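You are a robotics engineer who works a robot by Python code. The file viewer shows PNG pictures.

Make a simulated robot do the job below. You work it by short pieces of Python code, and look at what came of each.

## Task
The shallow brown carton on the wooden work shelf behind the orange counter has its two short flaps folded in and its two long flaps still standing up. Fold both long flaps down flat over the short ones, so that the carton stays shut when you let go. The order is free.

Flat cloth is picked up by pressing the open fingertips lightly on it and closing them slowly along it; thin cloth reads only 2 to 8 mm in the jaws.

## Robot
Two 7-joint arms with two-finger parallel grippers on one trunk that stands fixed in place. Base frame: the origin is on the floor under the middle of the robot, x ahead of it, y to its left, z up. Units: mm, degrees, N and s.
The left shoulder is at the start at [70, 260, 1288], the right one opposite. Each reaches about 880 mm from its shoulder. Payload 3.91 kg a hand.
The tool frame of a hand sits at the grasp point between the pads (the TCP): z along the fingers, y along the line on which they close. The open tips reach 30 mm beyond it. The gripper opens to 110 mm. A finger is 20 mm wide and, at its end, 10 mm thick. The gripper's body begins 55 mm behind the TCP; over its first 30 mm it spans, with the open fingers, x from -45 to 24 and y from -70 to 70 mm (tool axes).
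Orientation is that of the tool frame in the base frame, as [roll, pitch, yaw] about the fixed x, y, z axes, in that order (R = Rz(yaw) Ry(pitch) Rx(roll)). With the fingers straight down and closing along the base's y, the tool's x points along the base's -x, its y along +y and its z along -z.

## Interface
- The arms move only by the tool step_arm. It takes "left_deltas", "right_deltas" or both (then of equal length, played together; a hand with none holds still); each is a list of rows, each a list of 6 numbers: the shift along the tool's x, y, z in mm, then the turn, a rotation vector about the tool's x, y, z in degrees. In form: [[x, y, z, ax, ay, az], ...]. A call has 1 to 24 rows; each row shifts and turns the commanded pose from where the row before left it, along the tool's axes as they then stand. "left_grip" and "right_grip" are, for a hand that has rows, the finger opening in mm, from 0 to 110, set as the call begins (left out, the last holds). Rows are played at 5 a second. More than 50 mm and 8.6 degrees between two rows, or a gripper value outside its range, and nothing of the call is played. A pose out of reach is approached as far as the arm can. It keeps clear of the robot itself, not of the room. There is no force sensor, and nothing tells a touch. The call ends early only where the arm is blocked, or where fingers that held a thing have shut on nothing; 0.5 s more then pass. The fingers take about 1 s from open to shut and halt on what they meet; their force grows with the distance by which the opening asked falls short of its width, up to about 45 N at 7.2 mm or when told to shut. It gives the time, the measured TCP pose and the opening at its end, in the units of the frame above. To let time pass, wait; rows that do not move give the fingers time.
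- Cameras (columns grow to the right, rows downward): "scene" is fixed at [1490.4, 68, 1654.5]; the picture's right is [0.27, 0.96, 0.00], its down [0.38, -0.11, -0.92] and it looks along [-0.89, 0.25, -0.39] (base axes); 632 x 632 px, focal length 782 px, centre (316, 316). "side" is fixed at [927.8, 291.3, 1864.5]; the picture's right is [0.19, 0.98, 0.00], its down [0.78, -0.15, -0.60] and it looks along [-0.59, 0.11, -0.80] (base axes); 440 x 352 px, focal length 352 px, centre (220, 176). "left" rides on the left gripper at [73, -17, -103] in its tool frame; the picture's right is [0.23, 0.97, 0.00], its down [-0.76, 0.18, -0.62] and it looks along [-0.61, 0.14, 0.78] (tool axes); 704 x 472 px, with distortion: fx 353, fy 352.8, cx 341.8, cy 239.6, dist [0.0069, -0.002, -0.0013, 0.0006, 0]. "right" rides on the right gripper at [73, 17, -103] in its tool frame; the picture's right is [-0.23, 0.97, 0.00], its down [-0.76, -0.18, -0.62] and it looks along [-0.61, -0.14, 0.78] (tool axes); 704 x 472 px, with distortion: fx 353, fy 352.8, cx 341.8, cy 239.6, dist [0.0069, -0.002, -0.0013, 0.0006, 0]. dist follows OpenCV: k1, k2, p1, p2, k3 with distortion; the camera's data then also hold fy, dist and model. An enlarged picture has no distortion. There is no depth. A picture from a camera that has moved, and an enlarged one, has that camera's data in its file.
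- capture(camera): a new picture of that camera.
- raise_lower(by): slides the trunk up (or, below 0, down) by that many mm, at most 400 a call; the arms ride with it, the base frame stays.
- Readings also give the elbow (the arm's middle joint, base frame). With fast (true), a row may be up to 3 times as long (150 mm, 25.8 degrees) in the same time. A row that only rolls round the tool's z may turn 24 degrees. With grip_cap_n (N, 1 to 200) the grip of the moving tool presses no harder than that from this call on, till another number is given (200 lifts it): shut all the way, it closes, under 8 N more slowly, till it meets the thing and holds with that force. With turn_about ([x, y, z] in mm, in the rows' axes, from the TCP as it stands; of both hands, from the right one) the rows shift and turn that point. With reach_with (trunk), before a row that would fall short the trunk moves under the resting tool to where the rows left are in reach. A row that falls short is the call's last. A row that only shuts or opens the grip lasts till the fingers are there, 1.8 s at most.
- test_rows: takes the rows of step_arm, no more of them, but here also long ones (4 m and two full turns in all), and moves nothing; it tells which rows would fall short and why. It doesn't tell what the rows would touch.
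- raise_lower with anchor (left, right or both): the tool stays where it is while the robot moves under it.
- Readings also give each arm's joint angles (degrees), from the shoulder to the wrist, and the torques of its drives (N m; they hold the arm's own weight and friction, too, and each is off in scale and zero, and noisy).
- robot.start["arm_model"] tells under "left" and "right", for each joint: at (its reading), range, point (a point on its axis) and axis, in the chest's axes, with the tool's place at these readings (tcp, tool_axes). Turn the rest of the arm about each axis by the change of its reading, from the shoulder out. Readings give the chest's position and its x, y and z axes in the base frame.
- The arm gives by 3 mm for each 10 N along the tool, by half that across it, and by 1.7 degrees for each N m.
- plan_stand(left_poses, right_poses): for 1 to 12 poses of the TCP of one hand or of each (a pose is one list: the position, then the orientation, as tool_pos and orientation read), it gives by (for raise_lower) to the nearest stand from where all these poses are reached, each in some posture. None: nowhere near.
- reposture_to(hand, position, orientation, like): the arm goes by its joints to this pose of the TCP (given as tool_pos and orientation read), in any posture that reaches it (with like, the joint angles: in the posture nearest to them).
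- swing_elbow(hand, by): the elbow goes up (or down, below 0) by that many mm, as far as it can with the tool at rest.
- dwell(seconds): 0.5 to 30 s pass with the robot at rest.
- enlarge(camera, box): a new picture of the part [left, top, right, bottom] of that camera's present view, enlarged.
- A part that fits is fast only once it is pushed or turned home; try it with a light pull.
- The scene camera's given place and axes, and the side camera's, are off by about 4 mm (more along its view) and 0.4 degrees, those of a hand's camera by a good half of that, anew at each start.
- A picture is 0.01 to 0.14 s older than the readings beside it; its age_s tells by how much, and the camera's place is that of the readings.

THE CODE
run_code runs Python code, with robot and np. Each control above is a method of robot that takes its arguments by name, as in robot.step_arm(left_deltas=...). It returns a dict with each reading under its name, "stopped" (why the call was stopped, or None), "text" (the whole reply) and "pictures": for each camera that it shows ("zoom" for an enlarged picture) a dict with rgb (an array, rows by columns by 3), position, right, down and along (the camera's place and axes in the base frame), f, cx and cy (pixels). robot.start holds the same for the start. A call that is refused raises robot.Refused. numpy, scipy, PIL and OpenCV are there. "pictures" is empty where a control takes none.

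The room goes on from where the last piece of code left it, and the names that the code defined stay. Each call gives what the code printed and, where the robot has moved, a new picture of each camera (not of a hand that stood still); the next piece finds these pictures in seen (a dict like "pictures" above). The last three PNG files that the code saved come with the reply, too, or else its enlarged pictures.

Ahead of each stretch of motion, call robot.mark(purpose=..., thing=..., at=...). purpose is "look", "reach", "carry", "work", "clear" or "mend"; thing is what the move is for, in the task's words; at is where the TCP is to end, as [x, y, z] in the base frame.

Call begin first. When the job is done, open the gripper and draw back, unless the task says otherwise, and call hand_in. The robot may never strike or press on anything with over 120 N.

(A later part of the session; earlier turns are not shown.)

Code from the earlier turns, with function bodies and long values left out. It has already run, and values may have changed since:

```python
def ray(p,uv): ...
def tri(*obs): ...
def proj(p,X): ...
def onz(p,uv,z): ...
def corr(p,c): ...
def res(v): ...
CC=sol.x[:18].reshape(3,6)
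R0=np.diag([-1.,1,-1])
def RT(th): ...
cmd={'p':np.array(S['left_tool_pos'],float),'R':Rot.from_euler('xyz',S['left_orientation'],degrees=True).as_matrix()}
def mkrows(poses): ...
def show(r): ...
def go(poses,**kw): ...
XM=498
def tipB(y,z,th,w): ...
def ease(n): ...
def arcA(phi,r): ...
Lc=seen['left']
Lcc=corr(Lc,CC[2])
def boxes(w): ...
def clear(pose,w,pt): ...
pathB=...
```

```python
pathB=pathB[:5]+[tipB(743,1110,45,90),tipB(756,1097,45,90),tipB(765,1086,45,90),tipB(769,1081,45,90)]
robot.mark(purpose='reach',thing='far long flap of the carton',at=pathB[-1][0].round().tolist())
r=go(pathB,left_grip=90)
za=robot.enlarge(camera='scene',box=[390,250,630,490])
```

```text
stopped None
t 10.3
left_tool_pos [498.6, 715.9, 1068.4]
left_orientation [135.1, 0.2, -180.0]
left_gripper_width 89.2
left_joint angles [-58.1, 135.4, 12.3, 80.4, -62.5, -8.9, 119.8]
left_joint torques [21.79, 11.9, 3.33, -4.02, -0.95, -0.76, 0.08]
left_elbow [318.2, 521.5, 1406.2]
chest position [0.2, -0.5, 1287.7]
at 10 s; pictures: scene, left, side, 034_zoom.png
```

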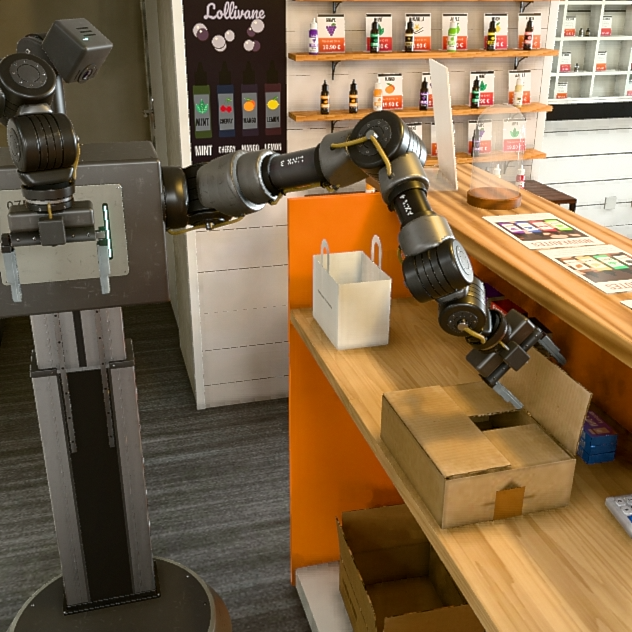

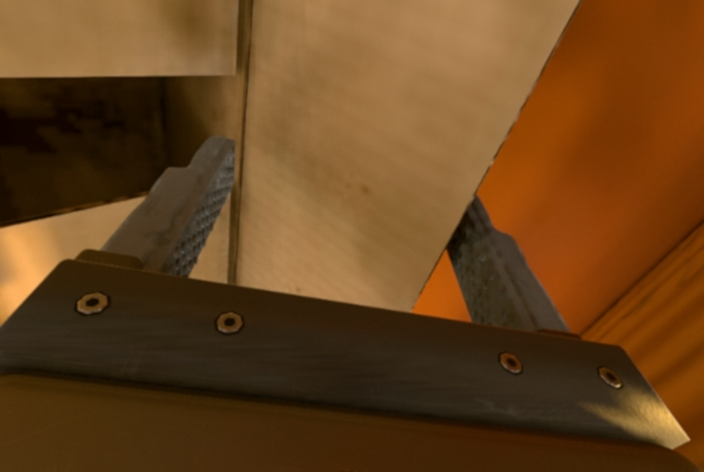

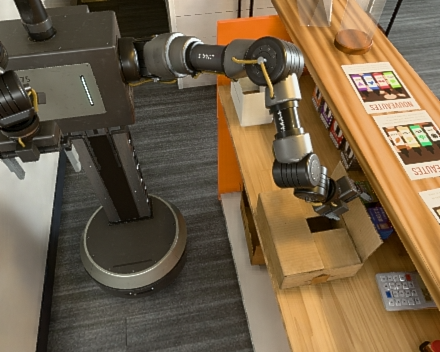

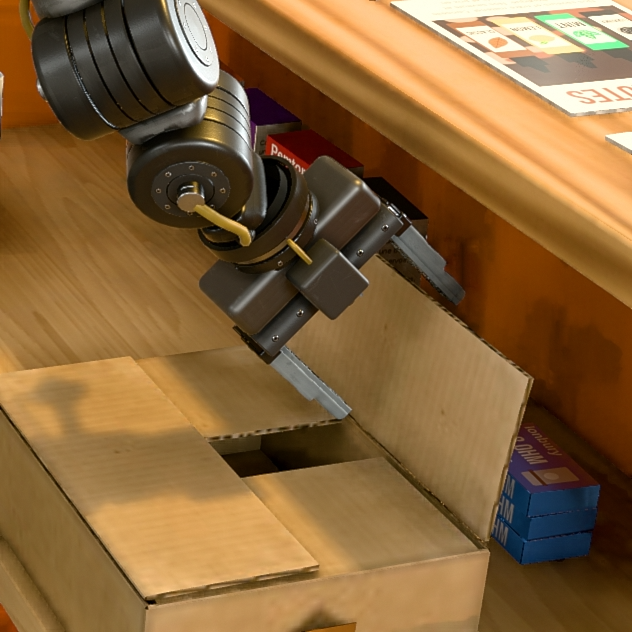

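```python
robot.mark(purpose='work',thing='far long flap of the carton',at=tipB(640,990,-1,90)[0].round().tolist())
P=[tipB(*a,90) for a in [(761,1082,44),(747,1083,41),(730,1082,36),(711,1078,30),(693,1071,24)]]
print([round(clear(q,90,(732,1167))) for q in P])
r=go(P)
za=robot.enlarge(camera='scene',box=[370,310,610,550])
```

```text
[20, 26, 34, 45, 57]
stopped None
t 11.8
left_tool_pos [497.4, 641.0, 1076.8]
left_orientation [156.0, 0.3, 179.9]
left_gripper_width 89.2
left_joint angles [-50.3, 131.7, 18.3, 85.9, -63.7, 6.5, 117.2]
left_joint torques [20.33, 15.72, 5.71, -3.79, -0.71, -0.43, 0.11]
left_elbow [289.6, 539.3, 1432.0]
chest position [-0.1, -0.5, 1287.6]
at 12 s; pictures: scene, left, side, 037_zoom.png
```

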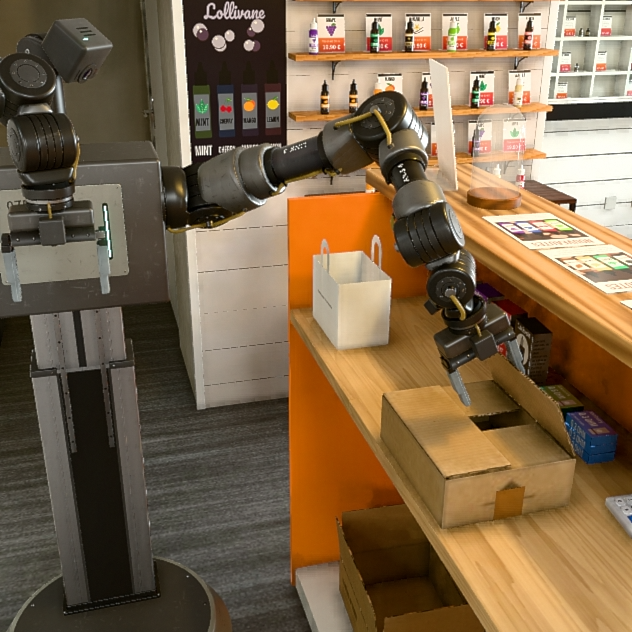

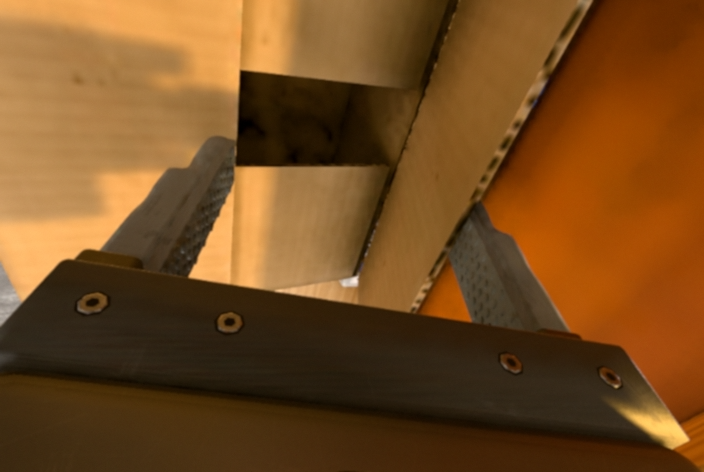

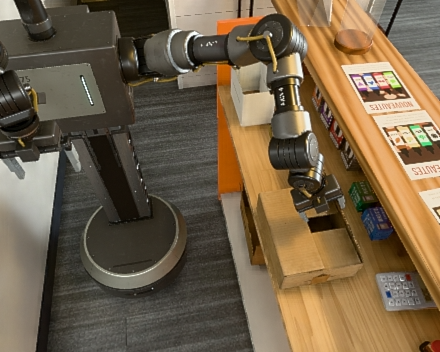

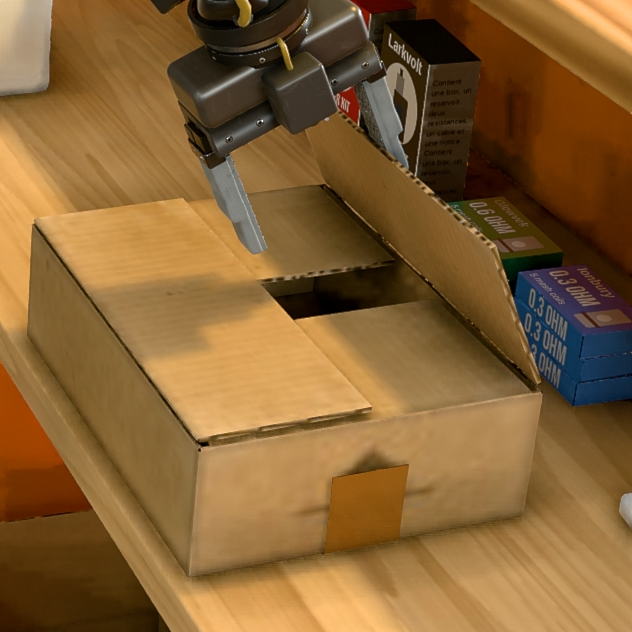

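```python
P=[tipB(*a,90) for a in [(685,1067,21.5),(673,1059,17.5),(661,1047,13),(651,1033,8.5),(645,1019,4.5),(642,1006,1.5),(641,997,0),(641,992,-.7),(641,989.5,-.7)]]
r=go(P)
za=robot.enlarge(camera='scene',box=[370,310,610,550])
zb=robot.enlarge(camera='scene',box=[440,400,590,550])
```

```text
stopped None
t 14.1
left_tool_pos [497.3, 597.5, 1023.7]
left_orientation [-179.9, -0.1, -179.9]
left_gripper_width 89.2
left_joint angles [-56.7, 125.4, 24.0, 79.7, -55.5, 24.8, 111.8]
left_joint torques [17.08, 12.85, 5.28, -1.9, 0.11, -0.03, 0.14]
left_elbow [274.8, 562.8, 1389.6]
chest position [-0.8, -0.5, 1288.0]
at 14 s; pictures: scene, left, side, 040_zoom.png, 041_zoom.png
```

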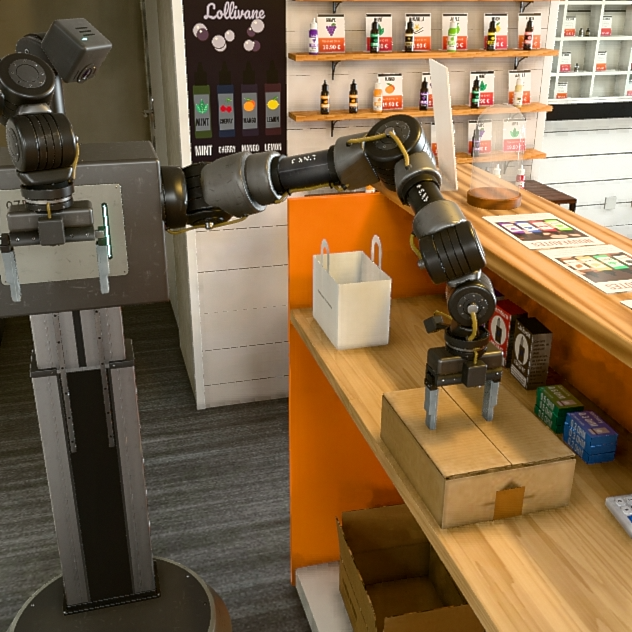

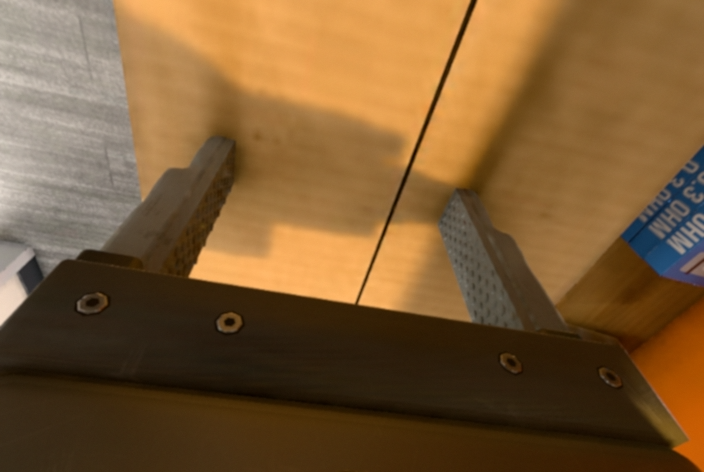

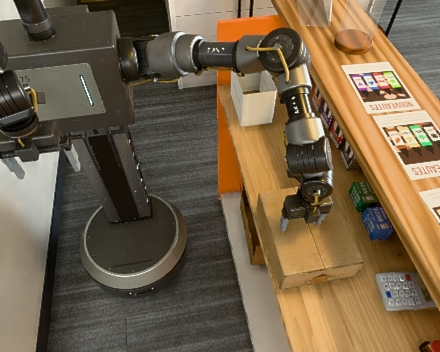

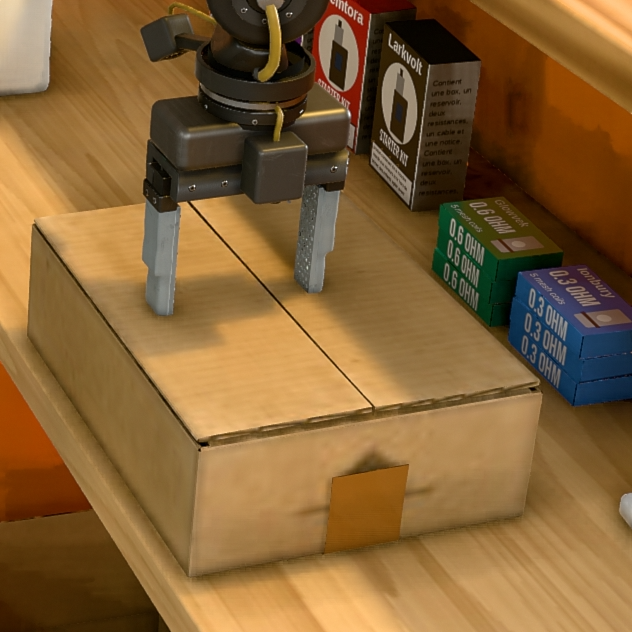

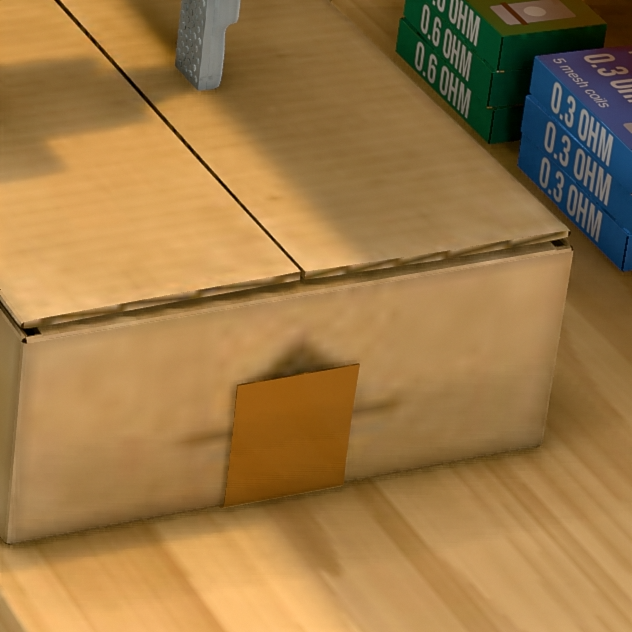

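```python
p0=cmd['p'].copy();p1=p0+[0,0,100];p2=np.array([455,535,1190.])
robot.mark(purpose='clear',thing='carton',at=p2.tolist())
r=go([((1-s)**2*p0+2*s*(1-s)*p1+s*s*p2,R0) for s in ease(8)])
robot.dwell(seconds=2)
za=robot.enlarge(camera='scene',box=[370,310,610,550])
zb=robot.enlarge(camera='scene',box=[440,400,590,550])
```

```text
stopped None
t 16.2
left_tool_pos [454.5, 536.2, 1189.2]
left_orientation [180.0, -0.1, -179.9]
left_gripper_width 89.2
left_joint angles [-27.4, 129.4, 18.5, 97.1, -70.1, 32.2, 118.9]
left_joint torques [15.64, 20.27, 7.34, -3.98, -0.26, 0.02, 0.08]
left_elbow [207.6, 542.1, 1496.6]
chest position [0.6, 0.5, 1288.0]
at 18 s; pictures: scene, left, side, 045_zoom.png, 046_zoom.png
```

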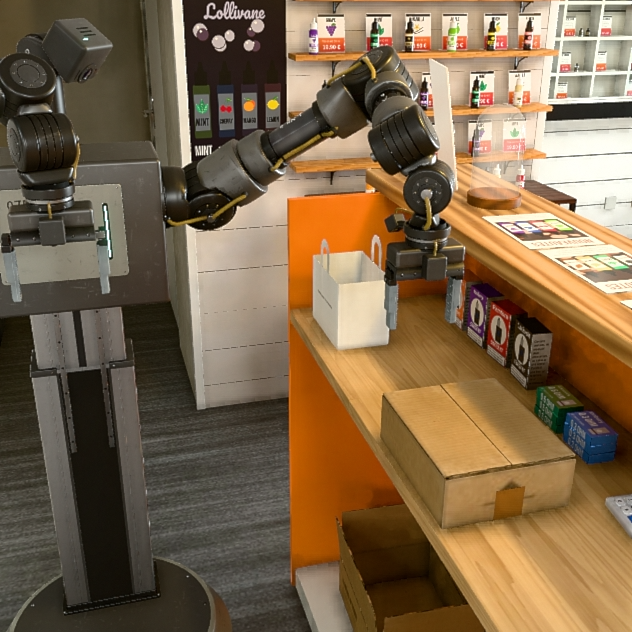

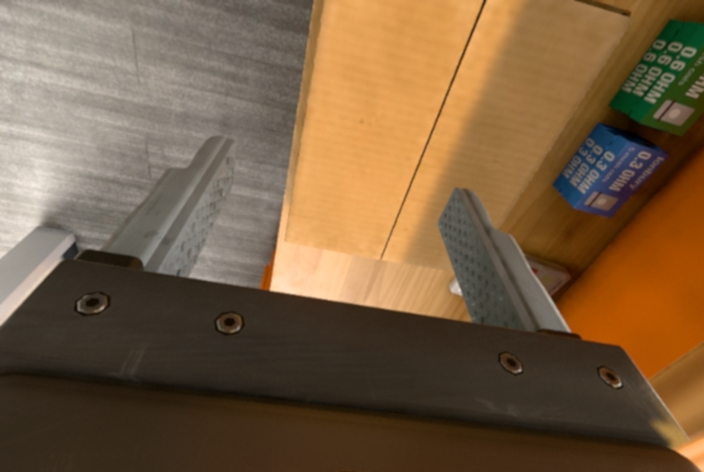

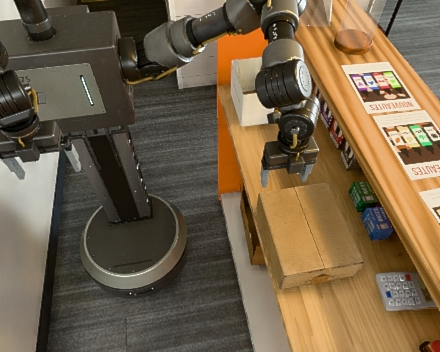

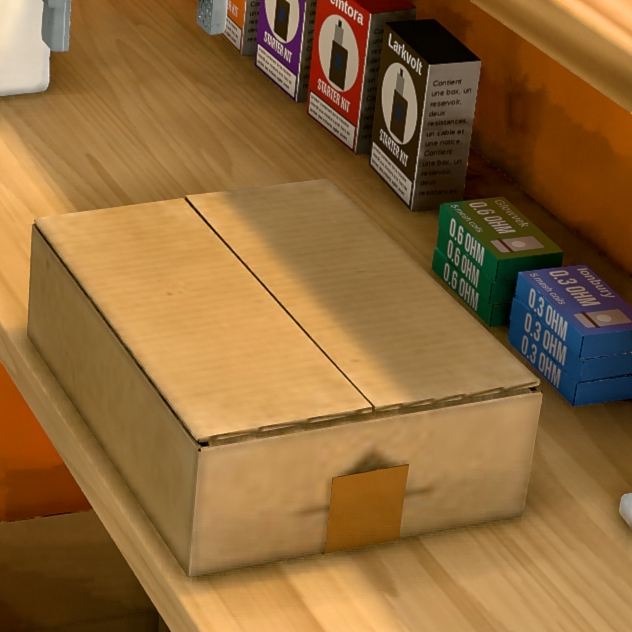

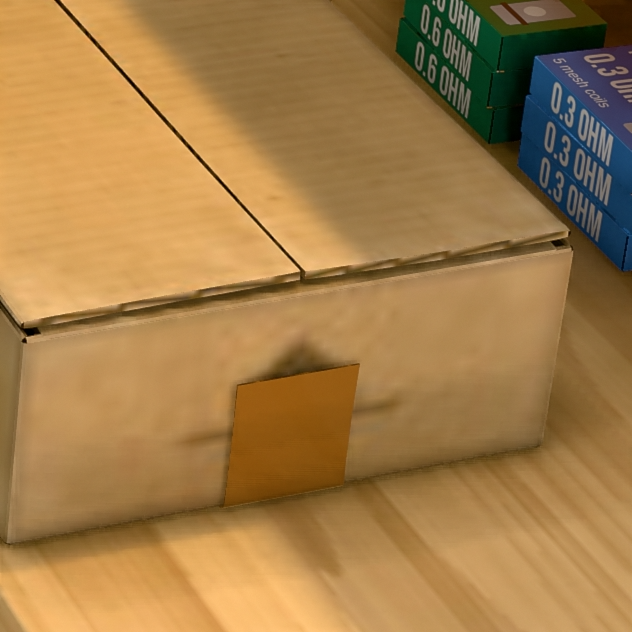

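Request:
hand_in()

```text
Handed in.
```

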